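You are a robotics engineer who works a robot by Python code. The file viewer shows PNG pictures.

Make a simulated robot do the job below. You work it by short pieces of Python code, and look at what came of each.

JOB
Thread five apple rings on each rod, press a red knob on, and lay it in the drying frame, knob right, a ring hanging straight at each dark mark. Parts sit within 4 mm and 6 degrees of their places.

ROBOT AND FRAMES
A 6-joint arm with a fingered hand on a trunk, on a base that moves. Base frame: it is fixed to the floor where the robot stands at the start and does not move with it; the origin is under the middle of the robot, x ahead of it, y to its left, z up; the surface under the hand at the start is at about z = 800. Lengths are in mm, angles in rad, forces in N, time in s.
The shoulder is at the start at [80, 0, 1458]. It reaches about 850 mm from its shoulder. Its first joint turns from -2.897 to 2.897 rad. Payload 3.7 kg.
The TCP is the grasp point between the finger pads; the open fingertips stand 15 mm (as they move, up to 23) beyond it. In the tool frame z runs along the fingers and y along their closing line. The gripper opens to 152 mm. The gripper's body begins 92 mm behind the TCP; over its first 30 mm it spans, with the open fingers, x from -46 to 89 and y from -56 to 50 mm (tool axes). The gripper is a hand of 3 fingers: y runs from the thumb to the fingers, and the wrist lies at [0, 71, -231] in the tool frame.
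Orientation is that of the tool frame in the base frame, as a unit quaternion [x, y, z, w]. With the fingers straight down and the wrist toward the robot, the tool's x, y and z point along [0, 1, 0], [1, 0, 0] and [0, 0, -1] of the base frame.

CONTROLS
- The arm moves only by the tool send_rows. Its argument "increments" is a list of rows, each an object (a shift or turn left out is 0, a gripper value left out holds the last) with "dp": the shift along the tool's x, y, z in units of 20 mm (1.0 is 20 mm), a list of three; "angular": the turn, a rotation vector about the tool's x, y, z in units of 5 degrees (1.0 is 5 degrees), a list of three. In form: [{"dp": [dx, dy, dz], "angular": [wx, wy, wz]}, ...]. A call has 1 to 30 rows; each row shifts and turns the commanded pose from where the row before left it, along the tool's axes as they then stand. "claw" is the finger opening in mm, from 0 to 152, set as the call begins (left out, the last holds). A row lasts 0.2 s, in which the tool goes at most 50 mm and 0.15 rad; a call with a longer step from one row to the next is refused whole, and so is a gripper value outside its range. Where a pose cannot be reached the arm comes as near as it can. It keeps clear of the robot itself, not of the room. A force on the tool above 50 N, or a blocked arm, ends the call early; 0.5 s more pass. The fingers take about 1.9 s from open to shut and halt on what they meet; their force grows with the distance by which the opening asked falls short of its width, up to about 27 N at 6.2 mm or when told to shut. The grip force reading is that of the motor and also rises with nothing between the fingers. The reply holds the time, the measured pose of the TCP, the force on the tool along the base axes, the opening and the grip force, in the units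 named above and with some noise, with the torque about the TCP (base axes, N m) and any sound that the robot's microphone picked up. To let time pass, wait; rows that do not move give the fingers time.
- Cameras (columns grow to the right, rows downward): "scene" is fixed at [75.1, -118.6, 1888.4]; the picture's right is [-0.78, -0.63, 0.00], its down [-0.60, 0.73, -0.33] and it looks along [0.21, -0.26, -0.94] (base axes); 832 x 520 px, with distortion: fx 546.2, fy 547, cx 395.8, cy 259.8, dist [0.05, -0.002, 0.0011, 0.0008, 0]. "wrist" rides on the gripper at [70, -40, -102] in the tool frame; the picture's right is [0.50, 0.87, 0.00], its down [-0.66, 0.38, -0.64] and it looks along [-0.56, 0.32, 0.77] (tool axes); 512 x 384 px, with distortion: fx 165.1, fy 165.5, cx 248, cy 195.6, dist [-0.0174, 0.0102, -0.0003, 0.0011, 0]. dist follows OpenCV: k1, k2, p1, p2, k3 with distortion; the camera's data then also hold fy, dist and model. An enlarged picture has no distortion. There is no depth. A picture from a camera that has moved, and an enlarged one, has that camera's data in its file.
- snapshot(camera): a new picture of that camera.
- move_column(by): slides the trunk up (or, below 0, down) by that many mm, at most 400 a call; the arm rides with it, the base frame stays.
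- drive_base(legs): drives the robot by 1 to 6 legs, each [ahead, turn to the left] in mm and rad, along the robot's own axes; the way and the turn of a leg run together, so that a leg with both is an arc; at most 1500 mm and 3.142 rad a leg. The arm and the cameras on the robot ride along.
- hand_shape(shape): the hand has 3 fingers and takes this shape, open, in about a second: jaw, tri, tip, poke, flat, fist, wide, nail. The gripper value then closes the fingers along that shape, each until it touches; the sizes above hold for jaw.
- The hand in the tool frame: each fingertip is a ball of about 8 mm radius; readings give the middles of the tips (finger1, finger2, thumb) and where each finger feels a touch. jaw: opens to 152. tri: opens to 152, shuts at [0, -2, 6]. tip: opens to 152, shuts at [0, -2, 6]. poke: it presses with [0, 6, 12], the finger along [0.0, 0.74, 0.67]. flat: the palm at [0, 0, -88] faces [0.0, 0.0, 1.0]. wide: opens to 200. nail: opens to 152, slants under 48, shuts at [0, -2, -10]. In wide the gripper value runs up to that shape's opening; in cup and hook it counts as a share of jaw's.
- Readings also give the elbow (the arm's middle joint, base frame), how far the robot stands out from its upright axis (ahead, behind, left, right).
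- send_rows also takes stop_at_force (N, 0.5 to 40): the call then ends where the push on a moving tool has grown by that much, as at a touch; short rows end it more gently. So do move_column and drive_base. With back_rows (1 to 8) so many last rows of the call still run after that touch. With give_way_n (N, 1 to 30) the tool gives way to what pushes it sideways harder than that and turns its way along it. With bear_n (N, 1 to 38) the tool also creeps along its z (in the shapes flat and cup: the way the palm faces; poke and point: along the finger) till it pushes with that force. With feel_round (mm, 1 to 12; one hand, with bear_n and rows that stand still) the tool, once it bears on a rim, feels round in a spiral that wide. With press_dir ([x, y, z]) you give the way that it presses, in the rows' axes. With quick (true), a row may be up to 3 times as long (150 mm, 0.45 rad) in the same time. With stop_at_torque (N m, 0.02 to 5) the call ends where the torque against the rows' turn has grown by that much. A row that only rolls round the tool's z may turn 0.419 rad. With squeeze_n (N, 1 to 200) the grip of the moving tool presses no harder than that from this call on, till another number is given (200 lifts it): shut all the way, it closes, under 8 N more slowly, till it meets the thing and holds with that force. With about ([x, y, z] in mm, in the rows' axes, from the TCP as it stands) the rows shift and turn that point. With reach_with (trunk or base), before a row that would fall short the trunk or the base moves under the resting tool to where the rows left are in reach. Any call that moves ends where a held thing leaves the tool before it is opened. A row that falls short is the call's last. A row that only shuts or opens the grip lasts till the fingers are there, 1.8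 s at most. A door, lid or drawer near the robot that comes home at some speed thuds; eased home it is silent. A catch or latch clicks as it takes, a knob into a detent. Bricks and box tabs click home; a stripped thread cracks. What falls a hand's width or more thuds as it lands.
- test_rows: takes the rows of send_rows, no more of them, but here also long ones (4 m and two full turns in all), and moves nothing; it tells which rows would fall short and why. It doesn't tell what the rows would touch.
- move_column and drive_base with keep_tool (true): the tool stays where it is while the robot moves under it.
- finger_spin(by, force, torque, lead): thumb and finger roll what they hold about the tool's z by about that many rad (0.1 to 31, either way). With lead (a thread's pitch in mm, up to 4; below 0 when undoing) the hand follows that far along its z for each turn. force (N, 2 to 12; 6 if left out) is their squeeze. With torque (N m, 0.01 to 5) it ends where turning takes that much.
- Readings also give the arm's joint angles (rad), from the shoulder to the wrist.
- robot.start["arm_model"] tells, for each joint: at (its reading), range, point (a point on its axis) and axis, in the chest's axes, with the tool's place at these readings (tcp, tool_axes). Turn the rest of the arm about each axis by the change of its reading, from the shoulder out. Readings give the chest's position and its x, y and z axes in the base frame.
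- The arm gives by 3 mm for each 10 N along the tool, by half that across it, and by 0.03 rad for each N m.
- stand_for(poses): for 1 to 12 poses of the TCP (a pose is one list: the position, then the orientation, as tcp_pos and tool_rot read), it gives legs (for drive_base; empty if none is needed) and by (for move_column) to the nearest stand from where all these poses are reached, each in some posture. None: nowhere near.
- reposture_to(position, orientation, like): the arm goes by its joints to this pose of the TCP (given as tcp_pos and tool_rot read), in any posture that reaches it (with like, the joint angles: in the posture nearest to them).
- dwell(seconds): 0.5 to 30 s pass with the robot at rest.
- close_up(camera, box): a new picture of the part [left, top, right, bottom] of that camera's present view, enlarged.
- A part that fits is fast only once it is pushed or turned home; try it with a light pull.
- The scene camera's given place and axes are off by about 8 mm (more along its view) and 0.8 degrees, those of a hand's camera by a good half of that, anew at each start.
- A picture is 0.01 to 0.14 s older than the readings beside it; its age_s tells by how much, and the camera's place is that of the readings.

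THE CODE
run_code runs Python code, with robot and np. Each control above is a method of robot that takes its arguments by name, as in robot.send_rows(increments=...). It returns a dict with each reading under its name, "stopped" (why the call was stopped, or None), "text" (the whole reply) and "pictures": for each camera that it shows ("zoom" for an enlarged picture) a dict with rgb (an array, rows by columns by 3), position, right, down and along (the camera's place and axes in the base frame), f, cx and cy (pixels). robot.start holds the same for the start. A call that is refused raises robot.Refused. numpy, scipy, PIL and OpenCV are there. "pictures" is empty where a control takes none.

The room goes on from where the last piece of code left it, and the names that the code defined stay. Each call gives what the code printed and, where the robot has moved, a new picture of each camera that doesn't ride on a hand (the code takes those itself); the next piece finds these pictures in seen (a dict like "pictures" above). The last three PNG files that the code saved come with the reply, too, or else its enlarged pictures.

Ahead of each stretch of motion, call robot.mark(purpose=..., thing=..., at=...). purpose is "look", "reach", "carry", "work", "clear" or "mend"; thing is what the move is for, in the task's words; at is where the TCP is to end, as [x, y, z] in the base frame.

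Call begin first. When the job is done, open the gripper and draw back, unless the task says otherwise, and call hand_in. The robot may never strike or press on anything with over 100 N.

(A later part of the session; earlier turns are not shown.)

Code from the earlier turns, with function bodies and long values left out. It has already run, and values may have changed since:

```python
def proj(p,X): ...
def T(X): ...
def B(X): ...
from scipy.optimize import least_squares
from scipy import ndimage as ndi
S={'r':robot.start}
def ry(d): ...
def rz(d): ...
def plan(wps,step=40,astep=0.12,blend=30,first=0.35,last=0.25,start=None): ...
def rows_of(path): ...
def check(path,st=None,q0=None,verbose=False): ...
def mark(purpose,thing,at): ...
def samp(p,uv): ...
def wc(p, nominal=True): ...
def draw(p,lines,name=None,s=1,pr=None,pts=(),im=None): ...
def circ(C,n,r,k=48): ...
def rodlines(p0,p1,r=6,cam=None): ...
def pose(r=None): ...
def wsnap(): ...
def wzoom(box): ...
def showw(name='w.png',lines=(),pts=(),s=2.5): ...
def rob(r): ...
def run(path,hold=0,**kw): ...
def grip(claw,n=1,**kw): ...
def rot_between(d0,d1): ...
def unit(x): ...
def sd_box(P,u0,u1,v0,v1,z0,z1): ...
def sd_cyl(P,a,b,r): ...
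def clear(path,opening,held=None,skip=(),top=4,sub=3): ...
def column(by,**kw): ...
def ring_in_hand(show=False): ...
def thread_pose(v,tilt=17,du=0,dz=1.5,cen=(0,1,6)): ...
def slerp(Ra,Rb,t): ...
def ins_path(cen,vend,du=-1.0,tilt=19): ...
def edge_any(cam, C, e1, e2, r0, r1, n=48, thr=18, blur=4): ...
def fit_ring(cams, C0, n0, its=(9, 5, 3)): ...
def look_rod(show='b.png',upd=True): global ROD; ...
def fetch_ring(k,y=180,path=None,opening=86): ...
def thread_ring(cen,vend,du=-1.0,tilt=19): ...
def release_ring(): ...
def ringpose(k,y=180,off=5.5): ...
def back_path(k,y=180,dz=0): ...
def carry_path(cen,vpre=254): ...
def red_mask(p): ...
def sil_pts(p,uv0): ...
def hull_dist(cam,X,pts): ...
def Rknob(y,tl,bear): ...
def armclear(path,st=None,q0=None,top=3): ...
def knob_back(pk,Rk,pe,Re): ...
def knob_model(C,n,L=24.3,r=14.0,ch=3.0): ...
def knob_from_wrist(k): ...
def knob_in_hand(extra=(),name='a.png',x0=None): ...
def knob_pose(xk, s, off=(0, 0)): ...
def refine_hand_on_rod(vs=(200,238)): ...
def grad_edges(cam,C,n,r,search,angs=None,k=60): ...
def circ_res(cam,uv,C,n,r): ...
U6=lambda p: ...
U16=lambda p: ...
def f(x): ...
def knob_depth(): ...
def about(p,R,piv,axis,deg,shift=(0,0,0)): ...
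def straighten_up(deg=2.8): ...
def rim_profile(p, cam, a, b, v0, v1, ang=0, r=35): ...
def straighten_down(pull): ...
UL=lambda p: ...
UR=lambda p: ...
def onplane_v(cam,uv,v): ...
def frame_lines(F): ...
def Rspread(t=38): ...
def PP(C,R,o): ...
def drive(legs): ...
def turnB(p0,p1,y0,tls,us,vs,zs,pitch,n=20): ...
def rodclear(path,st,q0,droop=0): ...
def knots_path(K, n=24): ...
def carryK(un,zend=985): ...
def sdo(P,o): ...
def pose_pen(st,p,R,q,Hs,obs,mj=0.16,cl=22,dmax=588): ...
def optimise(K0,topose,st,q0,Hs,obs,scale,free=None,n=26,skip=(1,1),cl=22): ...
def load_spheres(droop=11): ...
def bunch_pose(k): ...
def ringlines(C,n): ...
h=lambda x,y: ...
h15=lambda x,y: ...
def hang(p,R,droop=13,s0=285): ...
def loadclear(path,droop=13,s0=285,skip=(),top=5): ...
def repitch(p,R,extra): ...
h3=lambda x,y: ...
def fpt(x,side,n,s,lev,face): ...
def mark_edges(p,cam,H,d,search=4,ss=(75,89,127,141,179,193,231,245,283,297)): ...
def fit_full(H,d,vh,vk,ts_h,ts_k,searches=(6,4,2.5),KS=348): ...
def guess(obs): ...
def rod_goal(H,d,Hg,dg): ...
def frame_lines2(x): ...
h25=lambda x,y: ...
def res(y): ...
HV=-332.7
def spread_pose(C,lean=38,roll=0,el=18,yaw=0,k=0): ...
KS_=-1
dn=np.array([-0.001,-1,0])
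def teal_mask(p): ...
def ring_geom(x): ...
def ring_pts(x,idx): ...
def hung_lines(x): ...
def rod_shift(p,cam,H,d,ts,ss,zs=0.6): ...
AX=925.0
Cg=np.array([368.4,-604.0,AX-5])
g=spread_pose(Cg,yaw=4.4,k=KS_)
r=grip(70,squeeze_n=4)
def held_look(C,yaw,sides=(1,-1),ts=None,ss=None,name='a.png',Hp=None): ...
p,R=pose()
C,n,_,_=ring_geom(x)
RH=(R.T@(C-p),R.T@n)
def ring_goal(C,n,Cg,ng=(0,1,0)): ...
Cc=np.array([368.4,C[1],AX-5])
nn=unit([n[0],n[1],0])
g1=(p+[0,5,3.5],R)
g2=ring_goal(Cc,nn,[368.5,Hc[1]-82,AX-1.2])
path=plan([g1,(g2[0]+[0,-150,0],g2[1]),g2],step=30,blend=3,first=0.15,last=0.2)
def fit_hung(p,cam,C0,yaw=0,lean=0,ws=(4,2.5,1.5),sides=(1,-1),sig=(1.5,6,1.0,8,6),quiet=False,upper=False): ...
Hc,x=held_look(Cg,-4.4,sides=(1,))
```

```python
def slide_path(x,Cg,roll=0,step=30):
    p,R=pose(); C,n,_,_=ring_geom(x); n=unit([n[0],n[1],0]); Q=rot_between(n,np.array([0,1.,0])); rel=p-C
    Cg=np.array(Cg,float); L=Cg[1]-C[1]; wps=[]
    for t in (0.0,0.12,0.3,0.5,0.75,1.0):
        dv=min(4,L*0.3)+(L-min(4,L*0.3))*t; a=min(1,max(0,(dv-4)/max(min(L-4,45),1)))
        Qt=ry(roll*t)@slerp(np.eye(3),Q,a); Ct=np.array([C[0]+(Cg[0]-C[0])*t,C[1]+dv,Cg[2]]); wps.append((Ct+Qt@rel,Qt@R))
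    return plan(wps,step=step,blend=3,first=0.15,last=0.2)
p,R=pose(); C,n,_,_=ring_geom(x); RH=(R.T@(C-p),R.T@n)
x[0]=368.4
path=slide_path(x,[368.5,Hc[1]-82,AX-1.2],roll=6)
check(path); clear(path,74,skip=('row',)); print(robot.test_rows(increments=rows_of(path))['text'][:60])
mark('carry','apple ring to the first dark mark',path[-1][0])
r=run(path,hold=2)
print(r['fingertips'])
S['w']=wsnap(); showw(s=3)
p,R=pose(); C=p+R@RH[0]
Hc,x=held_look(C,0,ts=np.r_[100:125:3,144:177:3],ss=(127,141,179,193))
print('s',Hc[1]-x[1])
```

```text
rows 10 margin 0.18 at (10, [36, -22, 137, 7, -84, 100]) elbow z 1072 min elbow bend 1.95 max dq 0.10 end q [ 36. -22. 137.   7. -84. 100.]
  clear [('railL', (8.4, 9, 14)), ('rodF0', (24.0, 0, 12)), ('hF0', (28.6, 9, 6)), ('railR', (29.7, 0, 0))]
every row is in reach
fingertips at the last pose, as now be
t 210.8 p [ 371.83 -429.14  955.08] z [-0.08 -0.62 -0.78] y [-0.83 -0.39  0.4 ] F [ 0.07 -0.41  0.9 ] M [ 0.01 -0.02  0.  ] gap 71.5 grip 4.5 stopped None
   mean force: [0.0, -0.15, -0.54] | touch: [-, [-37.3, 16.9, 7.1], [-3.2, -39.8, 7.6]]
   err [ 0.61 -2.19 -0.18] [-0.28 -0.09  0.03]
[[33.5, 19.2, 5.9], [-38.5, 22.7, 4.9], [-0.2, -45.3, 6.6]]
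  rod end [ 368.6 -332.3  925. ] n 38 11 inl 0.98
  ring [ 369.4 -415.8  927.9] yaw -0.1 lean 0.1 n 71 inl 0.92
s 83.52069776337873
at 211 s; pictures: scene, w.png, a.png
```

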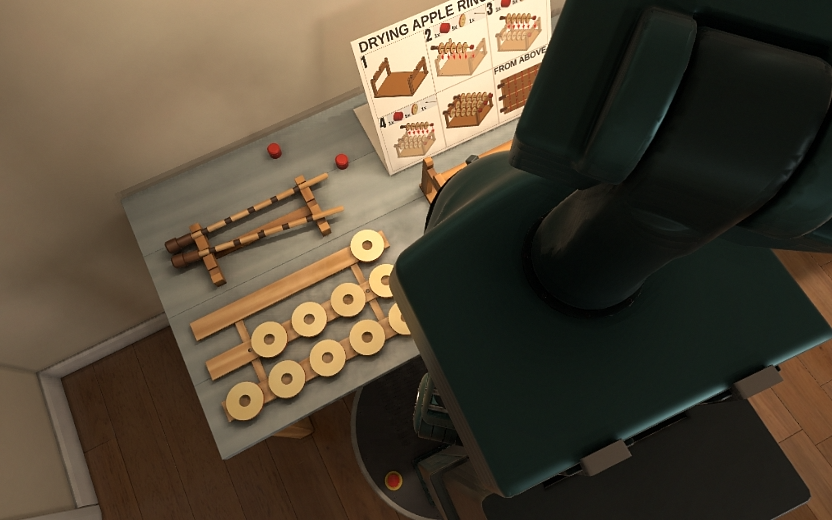

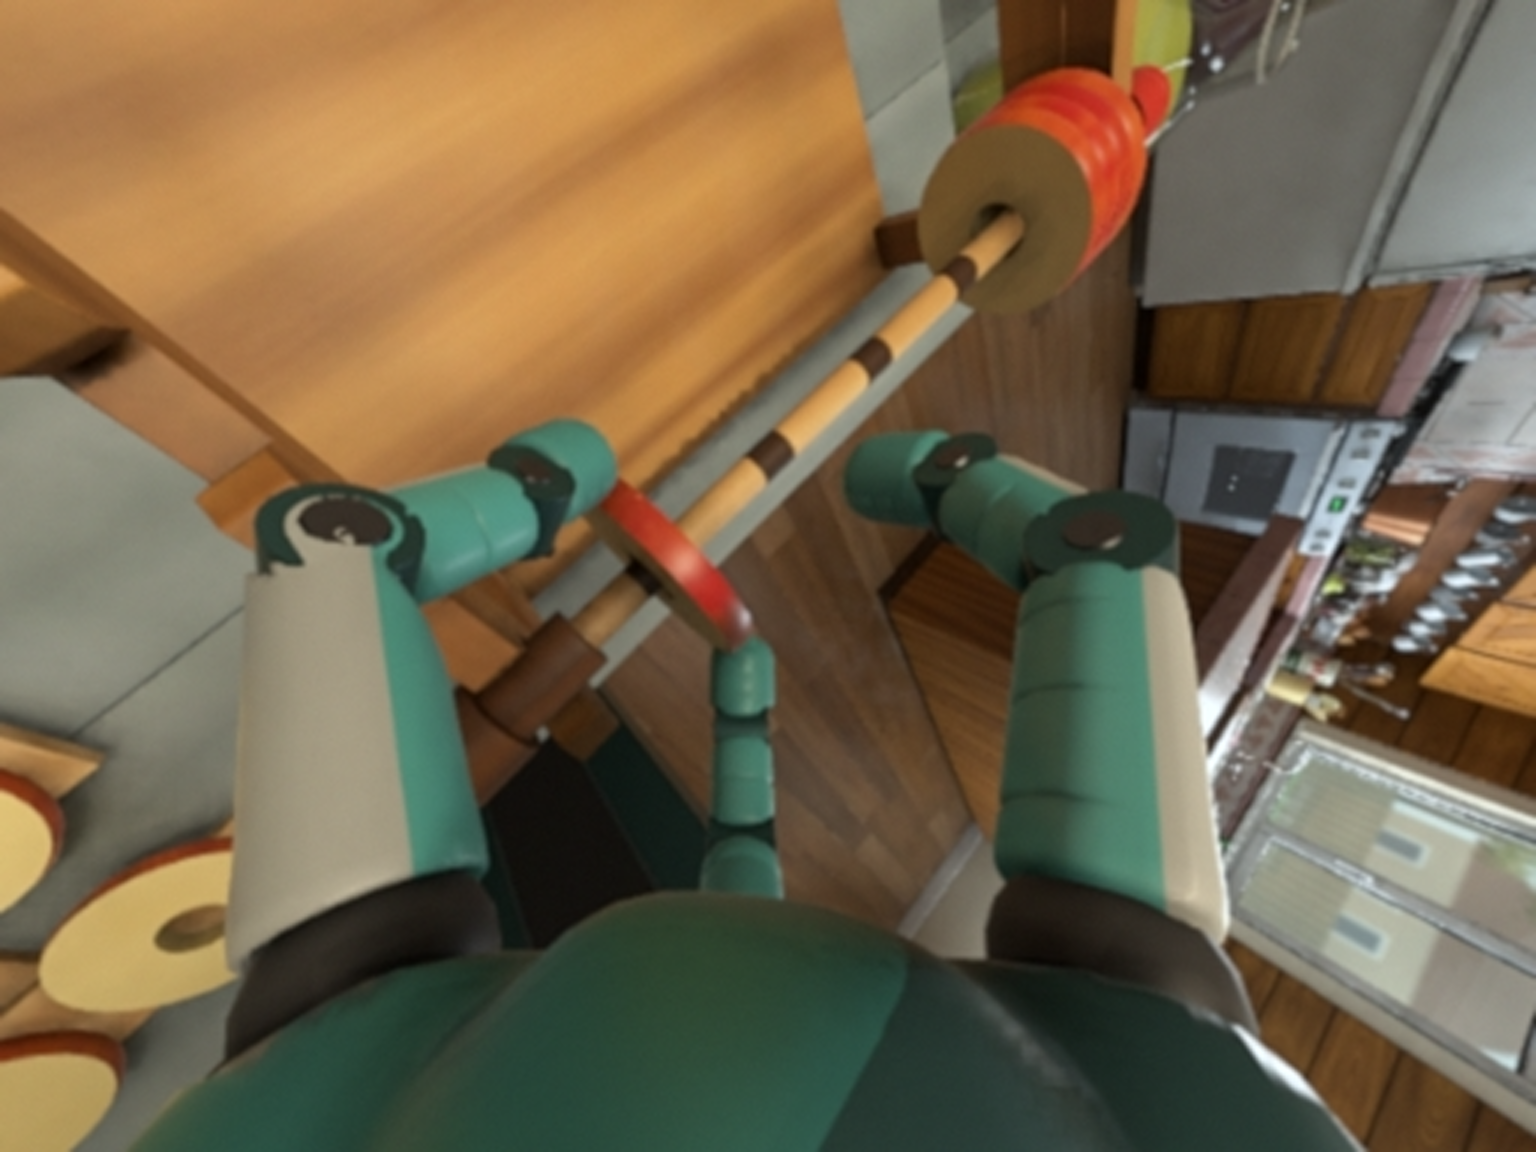

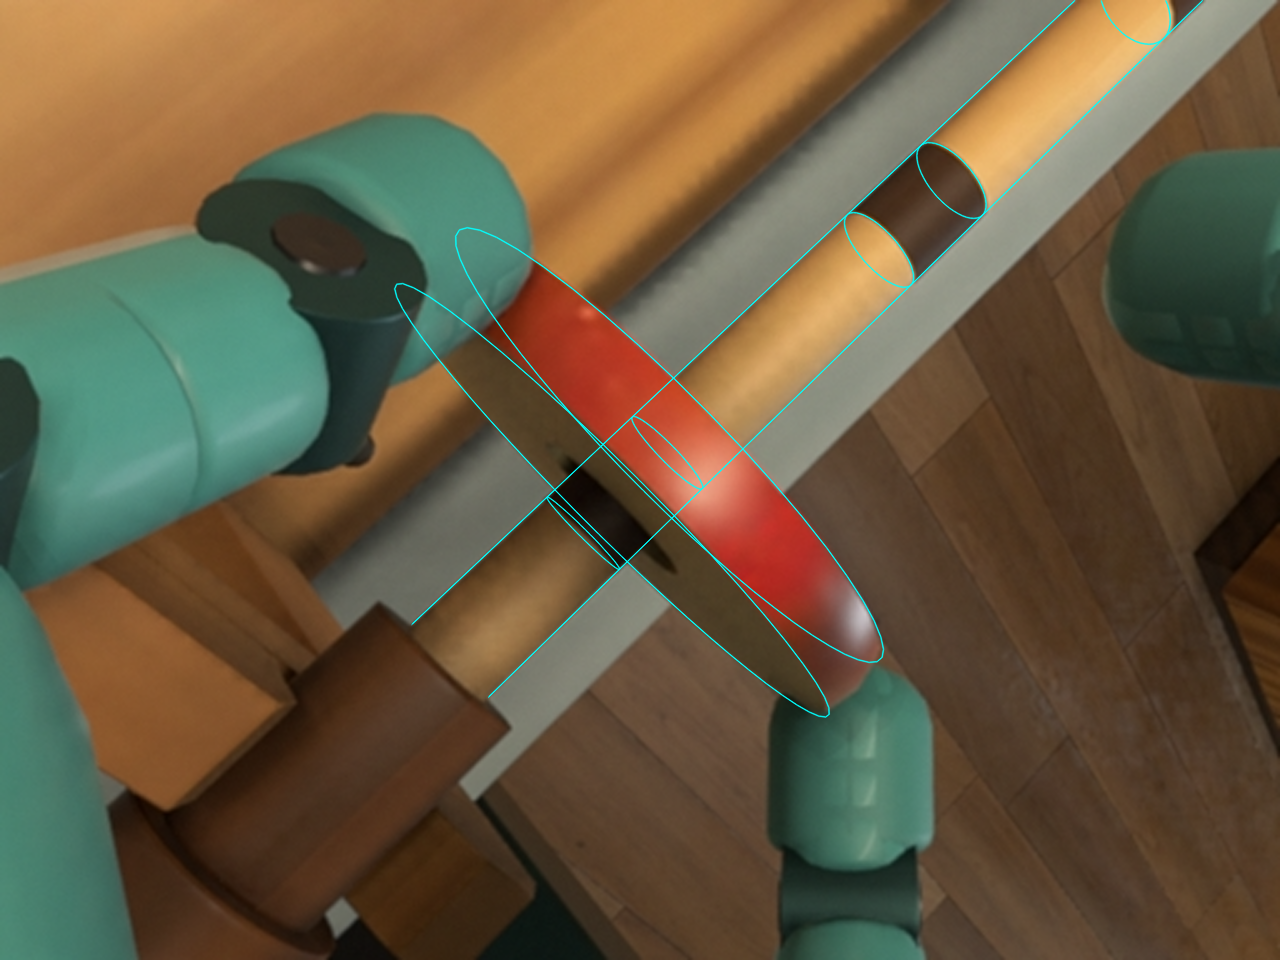

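```python
def set_ring(dv,dz,du=0,yaw=0,C=None):
    p,R=pose(); Q=rz(yaw); C=p if C is None else C
    g=(C+Q@(p-C)+[du,dv,dz],Q@R); mark('carry','apple ring onto its dark mark',g[0])
    run([(p,R),g]); mark('clear','apple ring at its mark',g[0]); grip(92)
def to_ring(Cg,yaw,roll=0,lift=9):
    p,R=pose(); g=spread_pose(Cg,yaw=-yaw,roll=roll,k=KS_); dv=g[0][1]-p[1]
    wp=[(p+[0,dv*0.12,lift],R),(g[0]+[0,-dv*0.12,lift],g[1]),g]
    path=plan(wp,step=36,blend=8,first=0.25,last=0.2); check(path)
    mark('reach','next apple ring in the row',g[0]); return run(path,hold=1,stop_at_force=None) if False else run(path,hold=1)
p,R=pose(); Cr=p+R@RH[0]; print(Cr)
set_ring(1.3,AX-5-Cr[2]-0.2)
S['w']=wsnap()
Hc,x=held_look(np.array([368.5,-414.5,AX-5]),0,ts=np.r_[100:125:3,144:177:3],ss=(127,141,179,193),name='b.png'); print('s',Hc[1]-x[1])
```

```text
[ 368.25 -416.12  923.72]
t 211.4 p [ 371.9  -427.79  951.08] z [-0.08 -0.62 -0.78] y [-0.83 -0.39  0.4 ] F [ 0.16  0.39 -0.4 ] M [0.01 0.01 0.  ] gap 71.5 grip 4.0 stopped None
   touch: [-, [-37.4, 16.7, 6.9], [-4.0, -40.4, 6.5]]
   err [ 0.19  0.15 -0.21] [-0.03  0.08  0.14]
t 212.8 p [ 371.95 -427.79  951.05] z [-0.08 -0.62 -0.78] y [-0.83 -0.39  0.4 ] F [ 0.35 -0.07  0.2 ] M [-0.01 -0.02  0.03] gap 91.3 grip 0.0 stopped None
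   mean force: [0.04, 0.04, 0.36]
   tips [[47.9, 27.1, 6.2], [-46.5, 27.3, 5.4], [-0.1, -54.0, 5.1]]
  rod end [ 368.8 -333.2  925. ] n 37 10 inl 1.0
  ring [ 370.3 -414.2  922.7] yaw -0.3 lean -0.3 n 96 inl 0.97
s 80.96188198697655
at 213 s; pictures: scene, b.png
```

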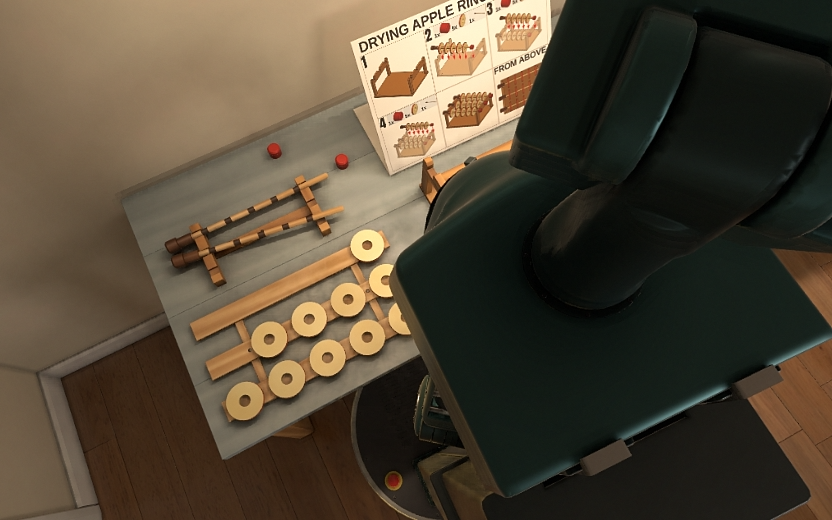

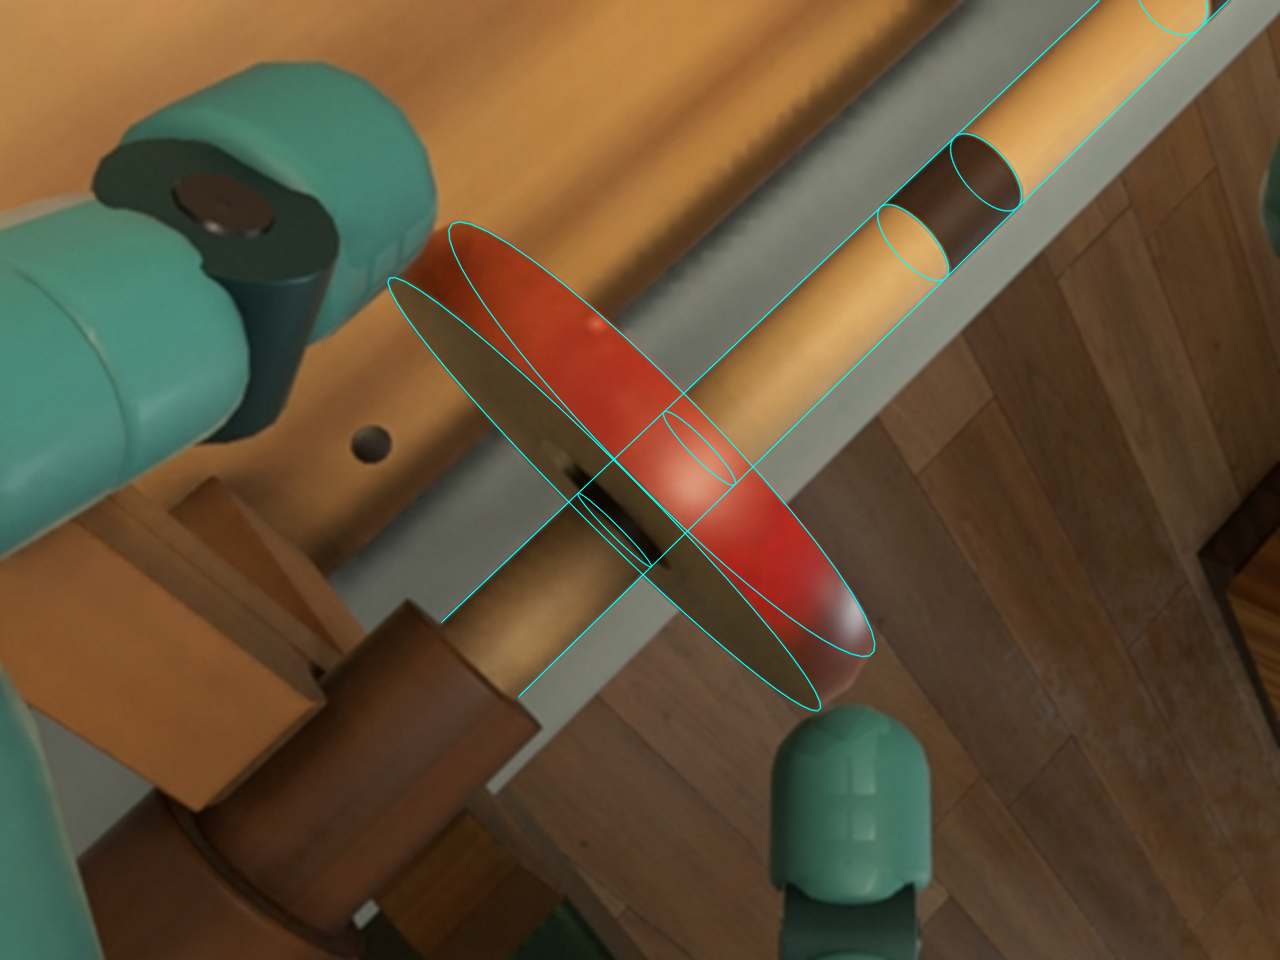

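```python
def ring_pts(x,idx):
    C,n,e1,e2=ring_geom(x); s_,a=idx[:,0],idx[:,1]
    return C+np.outer(s_*4.5,n)+34.9*(np.outer(np.cos(a),e1)+np.outer(np.sin(a),e2))
def hung_lines(x):
    C,n,_,_=ring_geom(x); return [circ(C+s_*4.5*n,n,34.9) for s_ in (1,-1)]
U=368.5
Cg=np.array([U,-613.2,AX-5])
r=to_ring(Cg,-4.4)
Hc,x=held_look(Cg,-4.4,sides=(1,),ts=np.r_[196:228:3,248:262:3],ss=(179,193,231,245)); print('s',Hc[1]-x[1])
```

```text
rows 9 margin 0.19 at (1, [38, -22, 136, 8, -84, 98]) elbow z 1072 min elbow bend 1.92 max dq 0.14 end q [ 71.   5. 110.  30. -92.  67.]
t 215.0 p [ 369.22 -627.27  950.59] z [ 0.04 -0.61 -0.79] y [-0.83 -0.46  0.31] F [ 0.91  0.17 -0.9 ] M [-0.02  0.    0.  ] gap 91.4 grip 0.0 stopped None
   err [-1.03 -0.18 -1.91] [ 0.39  0.45 -0.01]
  rod end [ 370.  -332.9  925. ] n 21 10 inl 0.97
  ring [ 369.6 -613.2  920.2] yaw -4.2 lean 0.7 n 70 inl 0.92
s 280.26891921862654
at 215 s; pictures: scene, a.png
```

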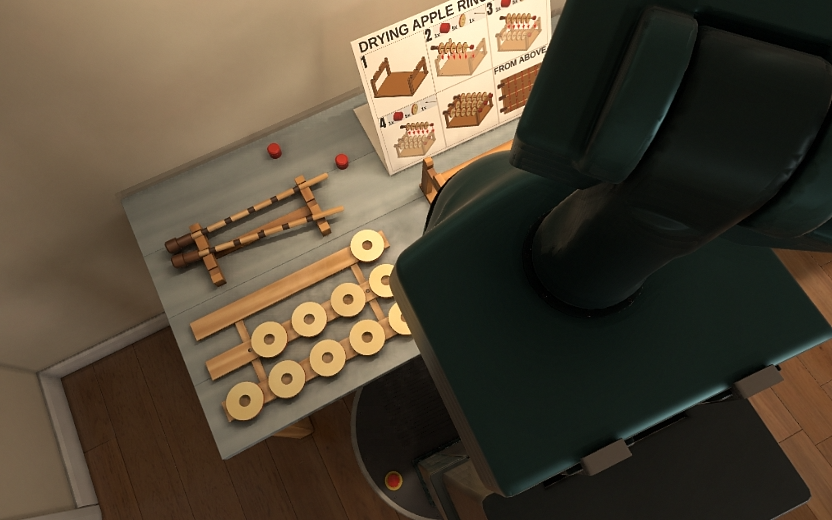

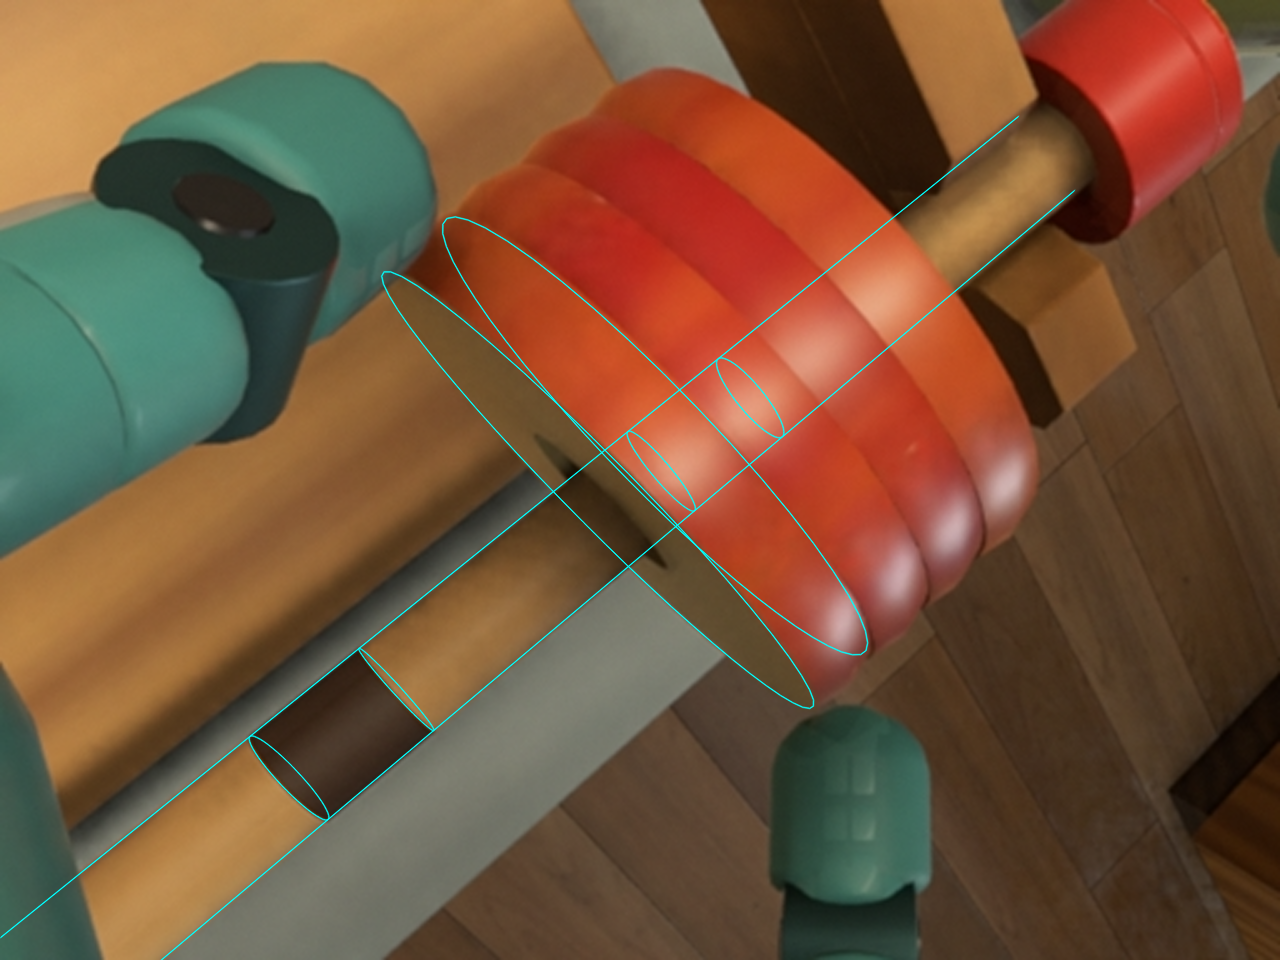

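```python
MK=[82,134,186,238,290]; ALLS=(75,89,127,141,179,193,231,245,283,297)
def look_here(C,yaw,free_right,name,sides=(1,-1)):
    s0=HV-C[1]
    ts=[t for t in np.arange(58,345,3.) if min(abs(t-e) for e in ALLS)>2 and (s0-38<t<s0-12 or s0+20<t<s0+free_right)]
    ss=[e for e in ALLS if s0-(60 if free_right<30 else 40)<e<s0-12 or s0+18<e<s0+free_right]
    if free_right<30: ts+=list(np.arange(326,345,3.))
    Hc,x=held_look(C,yaw,sides=sides,ts=np.array(ts),ss=ss,name=name,Hp=np.array([U,HV,AX])); print('  -> s',round(Hc[1]-x[1],1)); return Hc,x
def move_ring(x,Hc,i,roll=0,droll=0,row_s=None):
    mark('reach','apple ring by its rim',pose()[0])
    r=grip(70,squeeze_n=4); assert r['touch'][1] is not None and r['touch'][2] is not None and r['touch'][0] is None,r['touch']
    Hc,x=look_here(x[:3],x[3],0,'a.png',sides=(1,) if i<4 else (1,-1))
    p,R=pose(); x=x.copy(); x[0]=U+(x[0]-Hc[0])*0.5; x[2]=AX-5; C,n,_,_=ring_geom(x); RH=R.T@(C-p)
    path=slide_path(x,[U,Hc[1]-MK[i]-0.5,AX-1.2],roll=droll); assert check(path) is not None
    t=robot.test_rows(increments=rows_of(path))['text']; assert t.startswith('every'),t
    mark('carry','apple ring to its dark mark',path[-1][0]); r=run(path,hold=2); assert not r['stopped']
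    p,R=pose(); C=p+R@RH; fr=min(110,(row_s-MK[i]-12) if row_s else 0)
    Hc,x=look_here(C,0,fr,'b.png'); e=Hc[1]-x[1]-MK[i]-0.7; assert abs(e)<4 and abs(x[3])<5
    set_ring(e,AX-5-C[2]-0.2,du=np.clip(Hc[0]-x[0],-1,1)*0.5,yaw=x[3] if abs(x[3])>1 else 0,C=C)
    return look_here(np.array([U,x[1]+e,AX-5]),0,fr,'c.png')
move_ring(x,Hc,1,droll=3,row_s=284)
Cg=np.array([U,-622.2,AX-5]); r=to_ring(Cg,-4.3); Hc,x=look_here(Cg,-4.3,0,'a.png',sides=(1,))
```

```text
t 216.1 p [ 369.08 -627.02  950.43] z [ 0.04 -0.61 -0.79] y [-0.83 -0.46  0.31] F [-0.63 -0.05  0.7 ] M [0. 0. 0.] gap 72.6 grip 3.7 stopped None
   mean force: [-0.25, -0.05, -0.02] | touch: [-, [-37.7, 17.3, 7.3], [-3.4, -40.5, 7.0]]
   tips [[33.9, 19.2, 4.6], [-40.1, 22.3, 6.8], [-0.1, -45.4, 6.8]]
  rod end [ 369.1 -333.5  925. ] n 26 10 inl 0.87
  ring [ 366.5 -614.   920.4] yaw -3.5 lean 0.7 n 53 inl 0.91
  -> s 280.5
rows 8 margin 0.25 at (8, [52, -16, 132, 17, -87, 86]) elbow z 1072 min elbow bend 1.91 max dq 0.08 end q [ 52. -16. 132.  17. -87.  86.]
t 218.2 p [ 370.54 -481.01  953.59] z [-0.03 -0.61 -0.79] y [-0.84 -0.41  0.35] F [ 0.2  0.3 -0.5] M [ 0.01 -0.03 -0.01] gap 71.9 grip 4.2 stopped None
   mean force: [0.2, 0.09, -1.02] | touch: [-, [-37.1, 16.7, 6.5], [-3.6, -41.5, 7.6]]
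   err [-1.72  0.35 -1.57] [-0.16 -0.28  0.35]
  rod end [ 369.8 -334.8  925. ] n 55 10 inl 1.0
  ring [ 369.8 -467.5  927.6] yaw -0.3 lean 0.5 n 70 inl 0.93
  -> s 132.7
t 218.9 p [ 370.31 -483.19  949.9 ] z [-0.03 -0.61 -0.79] y [-0.84 -0.41  0.35] F [-0.    0.76 -0.4 ] M [ 0.   -0.01  0.03] gap 71.9 grip 4.2 stopped None
   touch: [-, [-37.1, 16.6, 7.0], [-4.6, -40.3, 7.6]]
   err [-0.64 -0.56 -0.83] [-0.05 -0.08  0.03]
t 220.0 p [ 370.05 -483.29  949.51] z [-0.03 -0.61 -0.79] y [-0.84 -0.41  0.35] F [-0.12 -0.49 -0.3 ] M [ 0.01 -0.03 -0.01] gap 92.6 grip 0.1 stopped None
   mean force: [0.22, -0.11, 0.37]
   tips [[46.1, 27.4, 6.7], [-46.9, 26.6, 6.0], [-0.4, -55.0, 5.7]]
  rod end [ 370.1 -333.9  925. ] n 59 11 inl 0.96
  ring [ 370.7 -470.5  921.5] yaw -1.3 lean -0.2 n 100 inl 0.95
  -> s 136.6
rows 8 margin 0.27 at (1, [54, -15, 131, 19, -88, 84]) elbow z 1072 min elbow bend 1.89 max dq 0.09 end q [ 71.   6. 108.  30. -92.  67.]
t 222.3 p [ 370.25 -636.52  951.09] z [ 0.04 -0.61 -0.79] y [-0.84 -0.45  0.31] F [-0.11  0.5  -0.6 ] M [-0.01 -0.01  0.01] gap 92.7 grip 0.1 stopped None
   err [ 1.98 -0.9  -0.48] [-0.    0.24 -0.4 ]
  rod end [ 367.8 -332.4  925. ] n 32 10 inl 0.96
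  ring [ 367.8 -621.7  920.3] yaw -3.3 lean 0.4 n 76 inl 0.96
  -> s 289.4
at 222 s; pictures: scene, b.png, c.png, a.png
```

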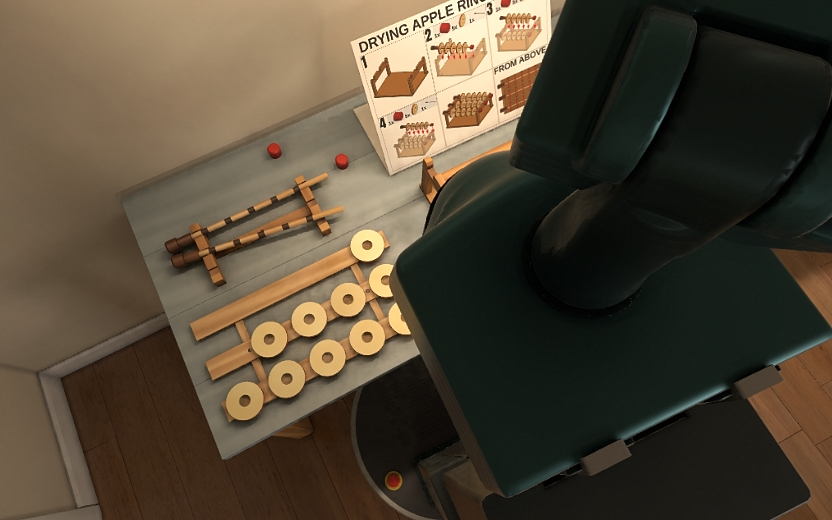

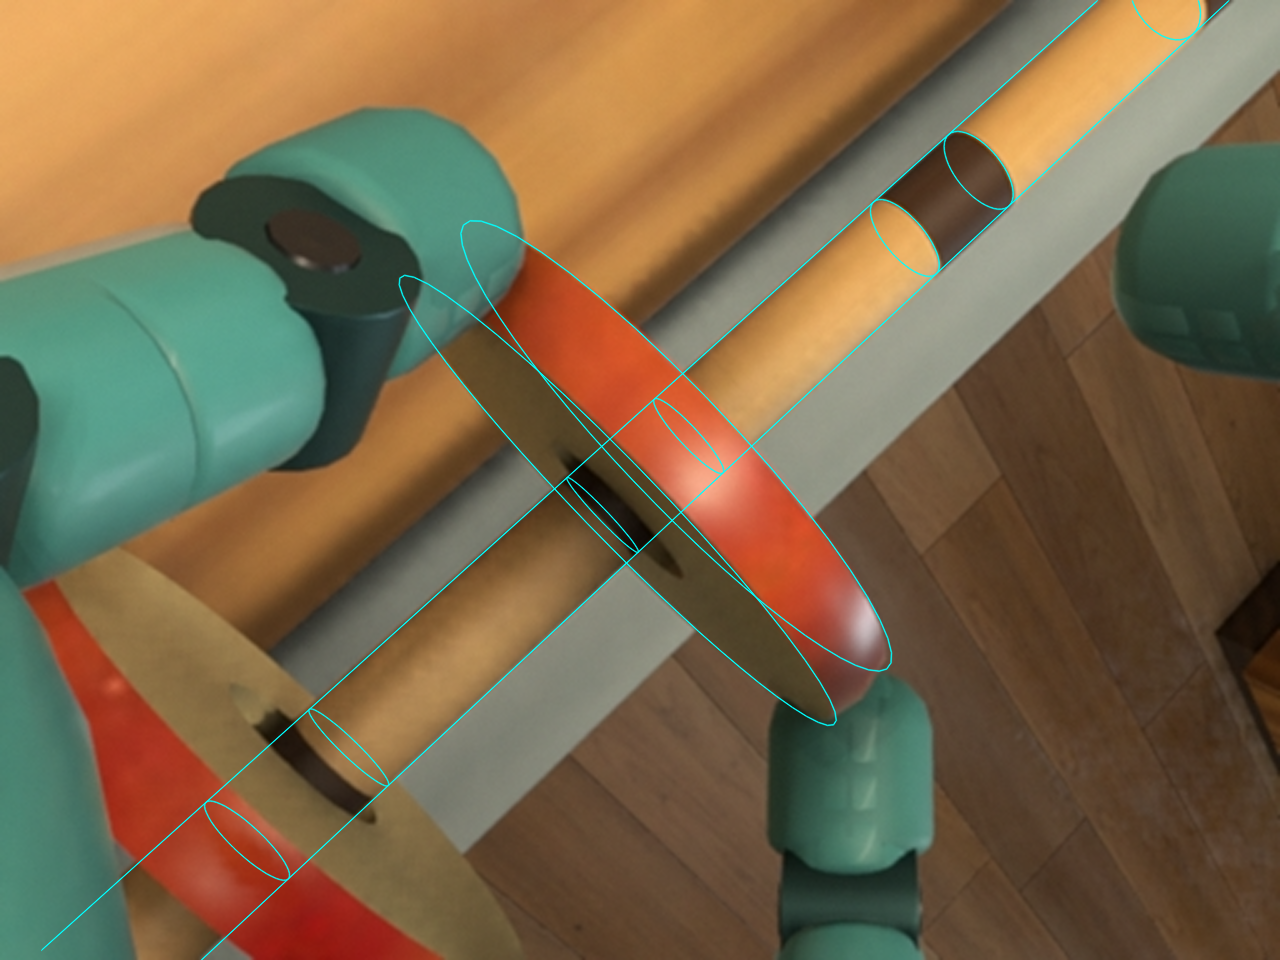

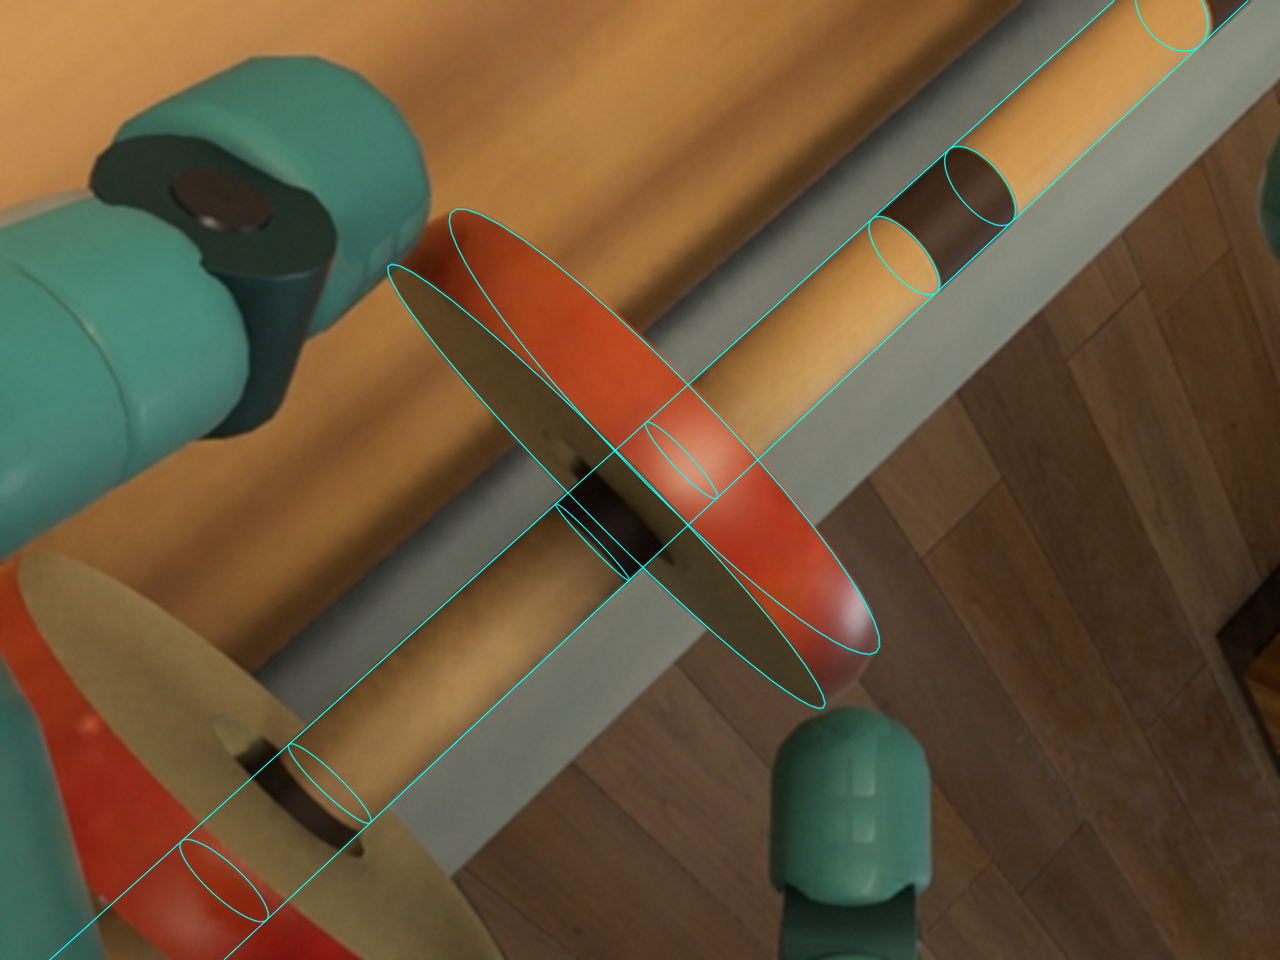

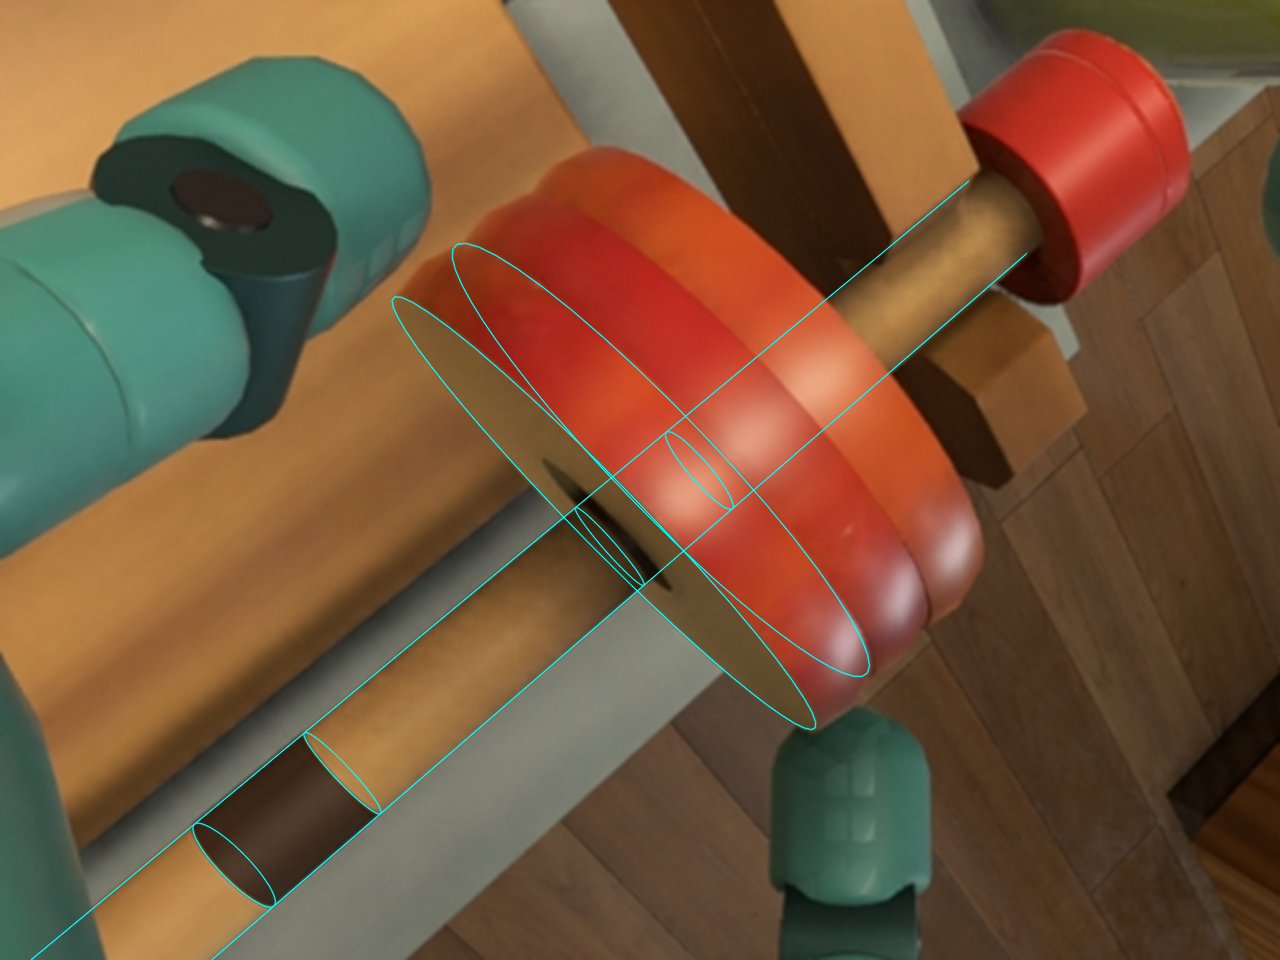

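```python
def move_ring(x,Hc,i,droll=0,row_s=None,OP=92):
    mark('reach','apple ring by its rim',pose()[0])
    r=grip(70,squeeze_n=4); assert r['touch'][1] is not None and r['touch'][2] is not None and r['touch'][0] is None,r['touch']
    Hc,x=look_here(x[:3],x[3],0,'a.png',sides=(1,) if i<4 else (1,-1))
    p,R=pose(); x=x.copy(); x[0]=U+(x[0]-Hc[0])*0.5; x[2]=AX-5; C,n,_,_=ring_geom(x); RH=R.T@(C-p)
    path=slide_path(x,[U,Hc[1]-MK[i]-0.3,AX-1.2],roll=droll); assert check(path) is not None
    t=robot.test_rows(increments=rows_of(path))['text']; assert t.startswith('every'),t
    mark('carry','apple ring to its dark mark',path[-1][0]); r=run(path,hold=2); assert not r['stopped']
    p,R=pose(); C=p+R@RH; fr=min(110,(row_s-MK[i]-12) if row_s else 0)
    Hc,x=look_here(C,0,fr,'b.png'); e=Hc[1]-x[1]-MK[i]; assert abs(e)<4.5 and abs(x[3])<5
    Q=rz(x[3] if abs(x[3])>1.5 else 0); g=(C+Q@(p-C)+[0,0.6*e,AX-5-C[2]],Q@R); run([(p,R),g],hold=1)
    p,R=pose(); Hc,x=look_here(p+R@RH,0,fr,'b.png'); e=Hc[1]-x[1]-MK[i]
    if abs(e)>2.0: run([(p,R),(p+[0,0.65*e,0],R)])
    mark('clear','apple ring at its mark',g[0]); grip(OP)
    return look_here(np.array([U,x[1],AX-5]),0,fr,'c.png')
move_ring(x,Hc,2,droll=0,row_s=293)
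c_=wc(wzoom([110,180,230,270])); x2=fit_hung(c_,c_,[U,-469.5,AX-5]); draw(c_,hung_lines(x2),'d.png',2,pr=lambda p_,X:proj(p_,B(X)))
```

```text
t 223.4 p [ 370.69 -636.46  950.96] z [ 0.04 -0.61 -0.79] y [-0.84 -0.45  0.31] F [-1.01  0.33  0.7 ] M [0.03 0.01 0.01] gap 70.8 grip 3.8 stopped None
   mean force: [0.05, 0.01, 0.05] | touch: [-, [-37.3, 17.9, 7.4], [-3.3, -41.3, 7.8]]
   tips [[32.9, 19.0, 6.0], [-39.1, 22.3, 6.1], [0.6, -45.4, 6.1]]
  rod end [ 369.  -333.1  925. ] n 32 10 inl 0.91
  ring [ 369.9 -623.1  920.2] yaw -3.9 lean -1.3 n 56 inl 0.92
  -> s 290.1
rows 7 margin 0.36 at (7, [61, -10, 126, 24, -88, 79]) elbow z 1072 min elbow bend 1.88 max dq 0.08 end q [ 61. -10. 126.  24. -88.  79.]
t 225.6 p [ 368.68 -532.65  954.37] z [ 0.   -0.61 -0.79] y [-0.86 -0.4   0.31] F [-0.11  0.5   0.4 ] M [-0.01  0.03 -0.01] gap 70.8 grip 3.8 stopped None
   mean force: [0.31, -0.15, 0.04] | touch: [-, [-35.8, 16.8, 7.0], [-4.0, -40.7, 7.6]]
   err [-1.9   0.34 -1.11] [0.14 0.05 0.38]
  rod end [ 371.1 -334.2  925. ] n 53 10 inl 0.97
  ring [ 370.  -518.9  925.9] yaw -0.5 lean -1.2 n 75 inl 0.9
  -> s 184.7
t 226.1 p [ 368.11 -533.58  950.95] z [ 0.   -0.61 -0.79] y [-0.86 -0.4   0.31] F [ 0.42 -0.47  0.2 ] M [-0.01  0.03 -0.01] gap 70.8 grip 4.1 stopped None
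   touch: [-, [-34.9, 16.7, 7.2], [-4.3, -41.4, 7.6]]
   err [-1.63 -0.41  0.07] [-0.08  0.02  0.06]
  rod end [ 370.3 -333.3  925. ] n 56 10 inl 0.96
  ring [ 369.9 -519.1  923. ] yaw -0.5 lean -0.4 n 76 inl 0.9
  -> s 185.9
t 227.9 p [ 367.78 -533.57  950.86] z [ 0.   -0.61 -0.79] y [-0.86 -0.4   0.31] F [ 0.09 -0.72 -0.1 ] M [-0.01 -0.02  0.02] gap 92.2 grip 0.0 stopped None
   mean force: [-0.08, -0.18, 0.5]
   tips [[45.9, 26.6, 5.5], [-47.4, 27.0, 5.4], [-0.6, -55.1, 5.7]]
  rod end [ 369.8 -333.7  925. ] n 54 10 inl 0.94
  ring [ 370.2 -519.4  921.3] yaw -0.5 lean -0.2 n 108 inl 0.89
  -> s 185.6
  ring [ 370.  -470.5  920.9] yaw -1.1 lean 0.2 n 99 inl 0.98
at 228 s; pictures: scene, b.png, c.png, d.png
```

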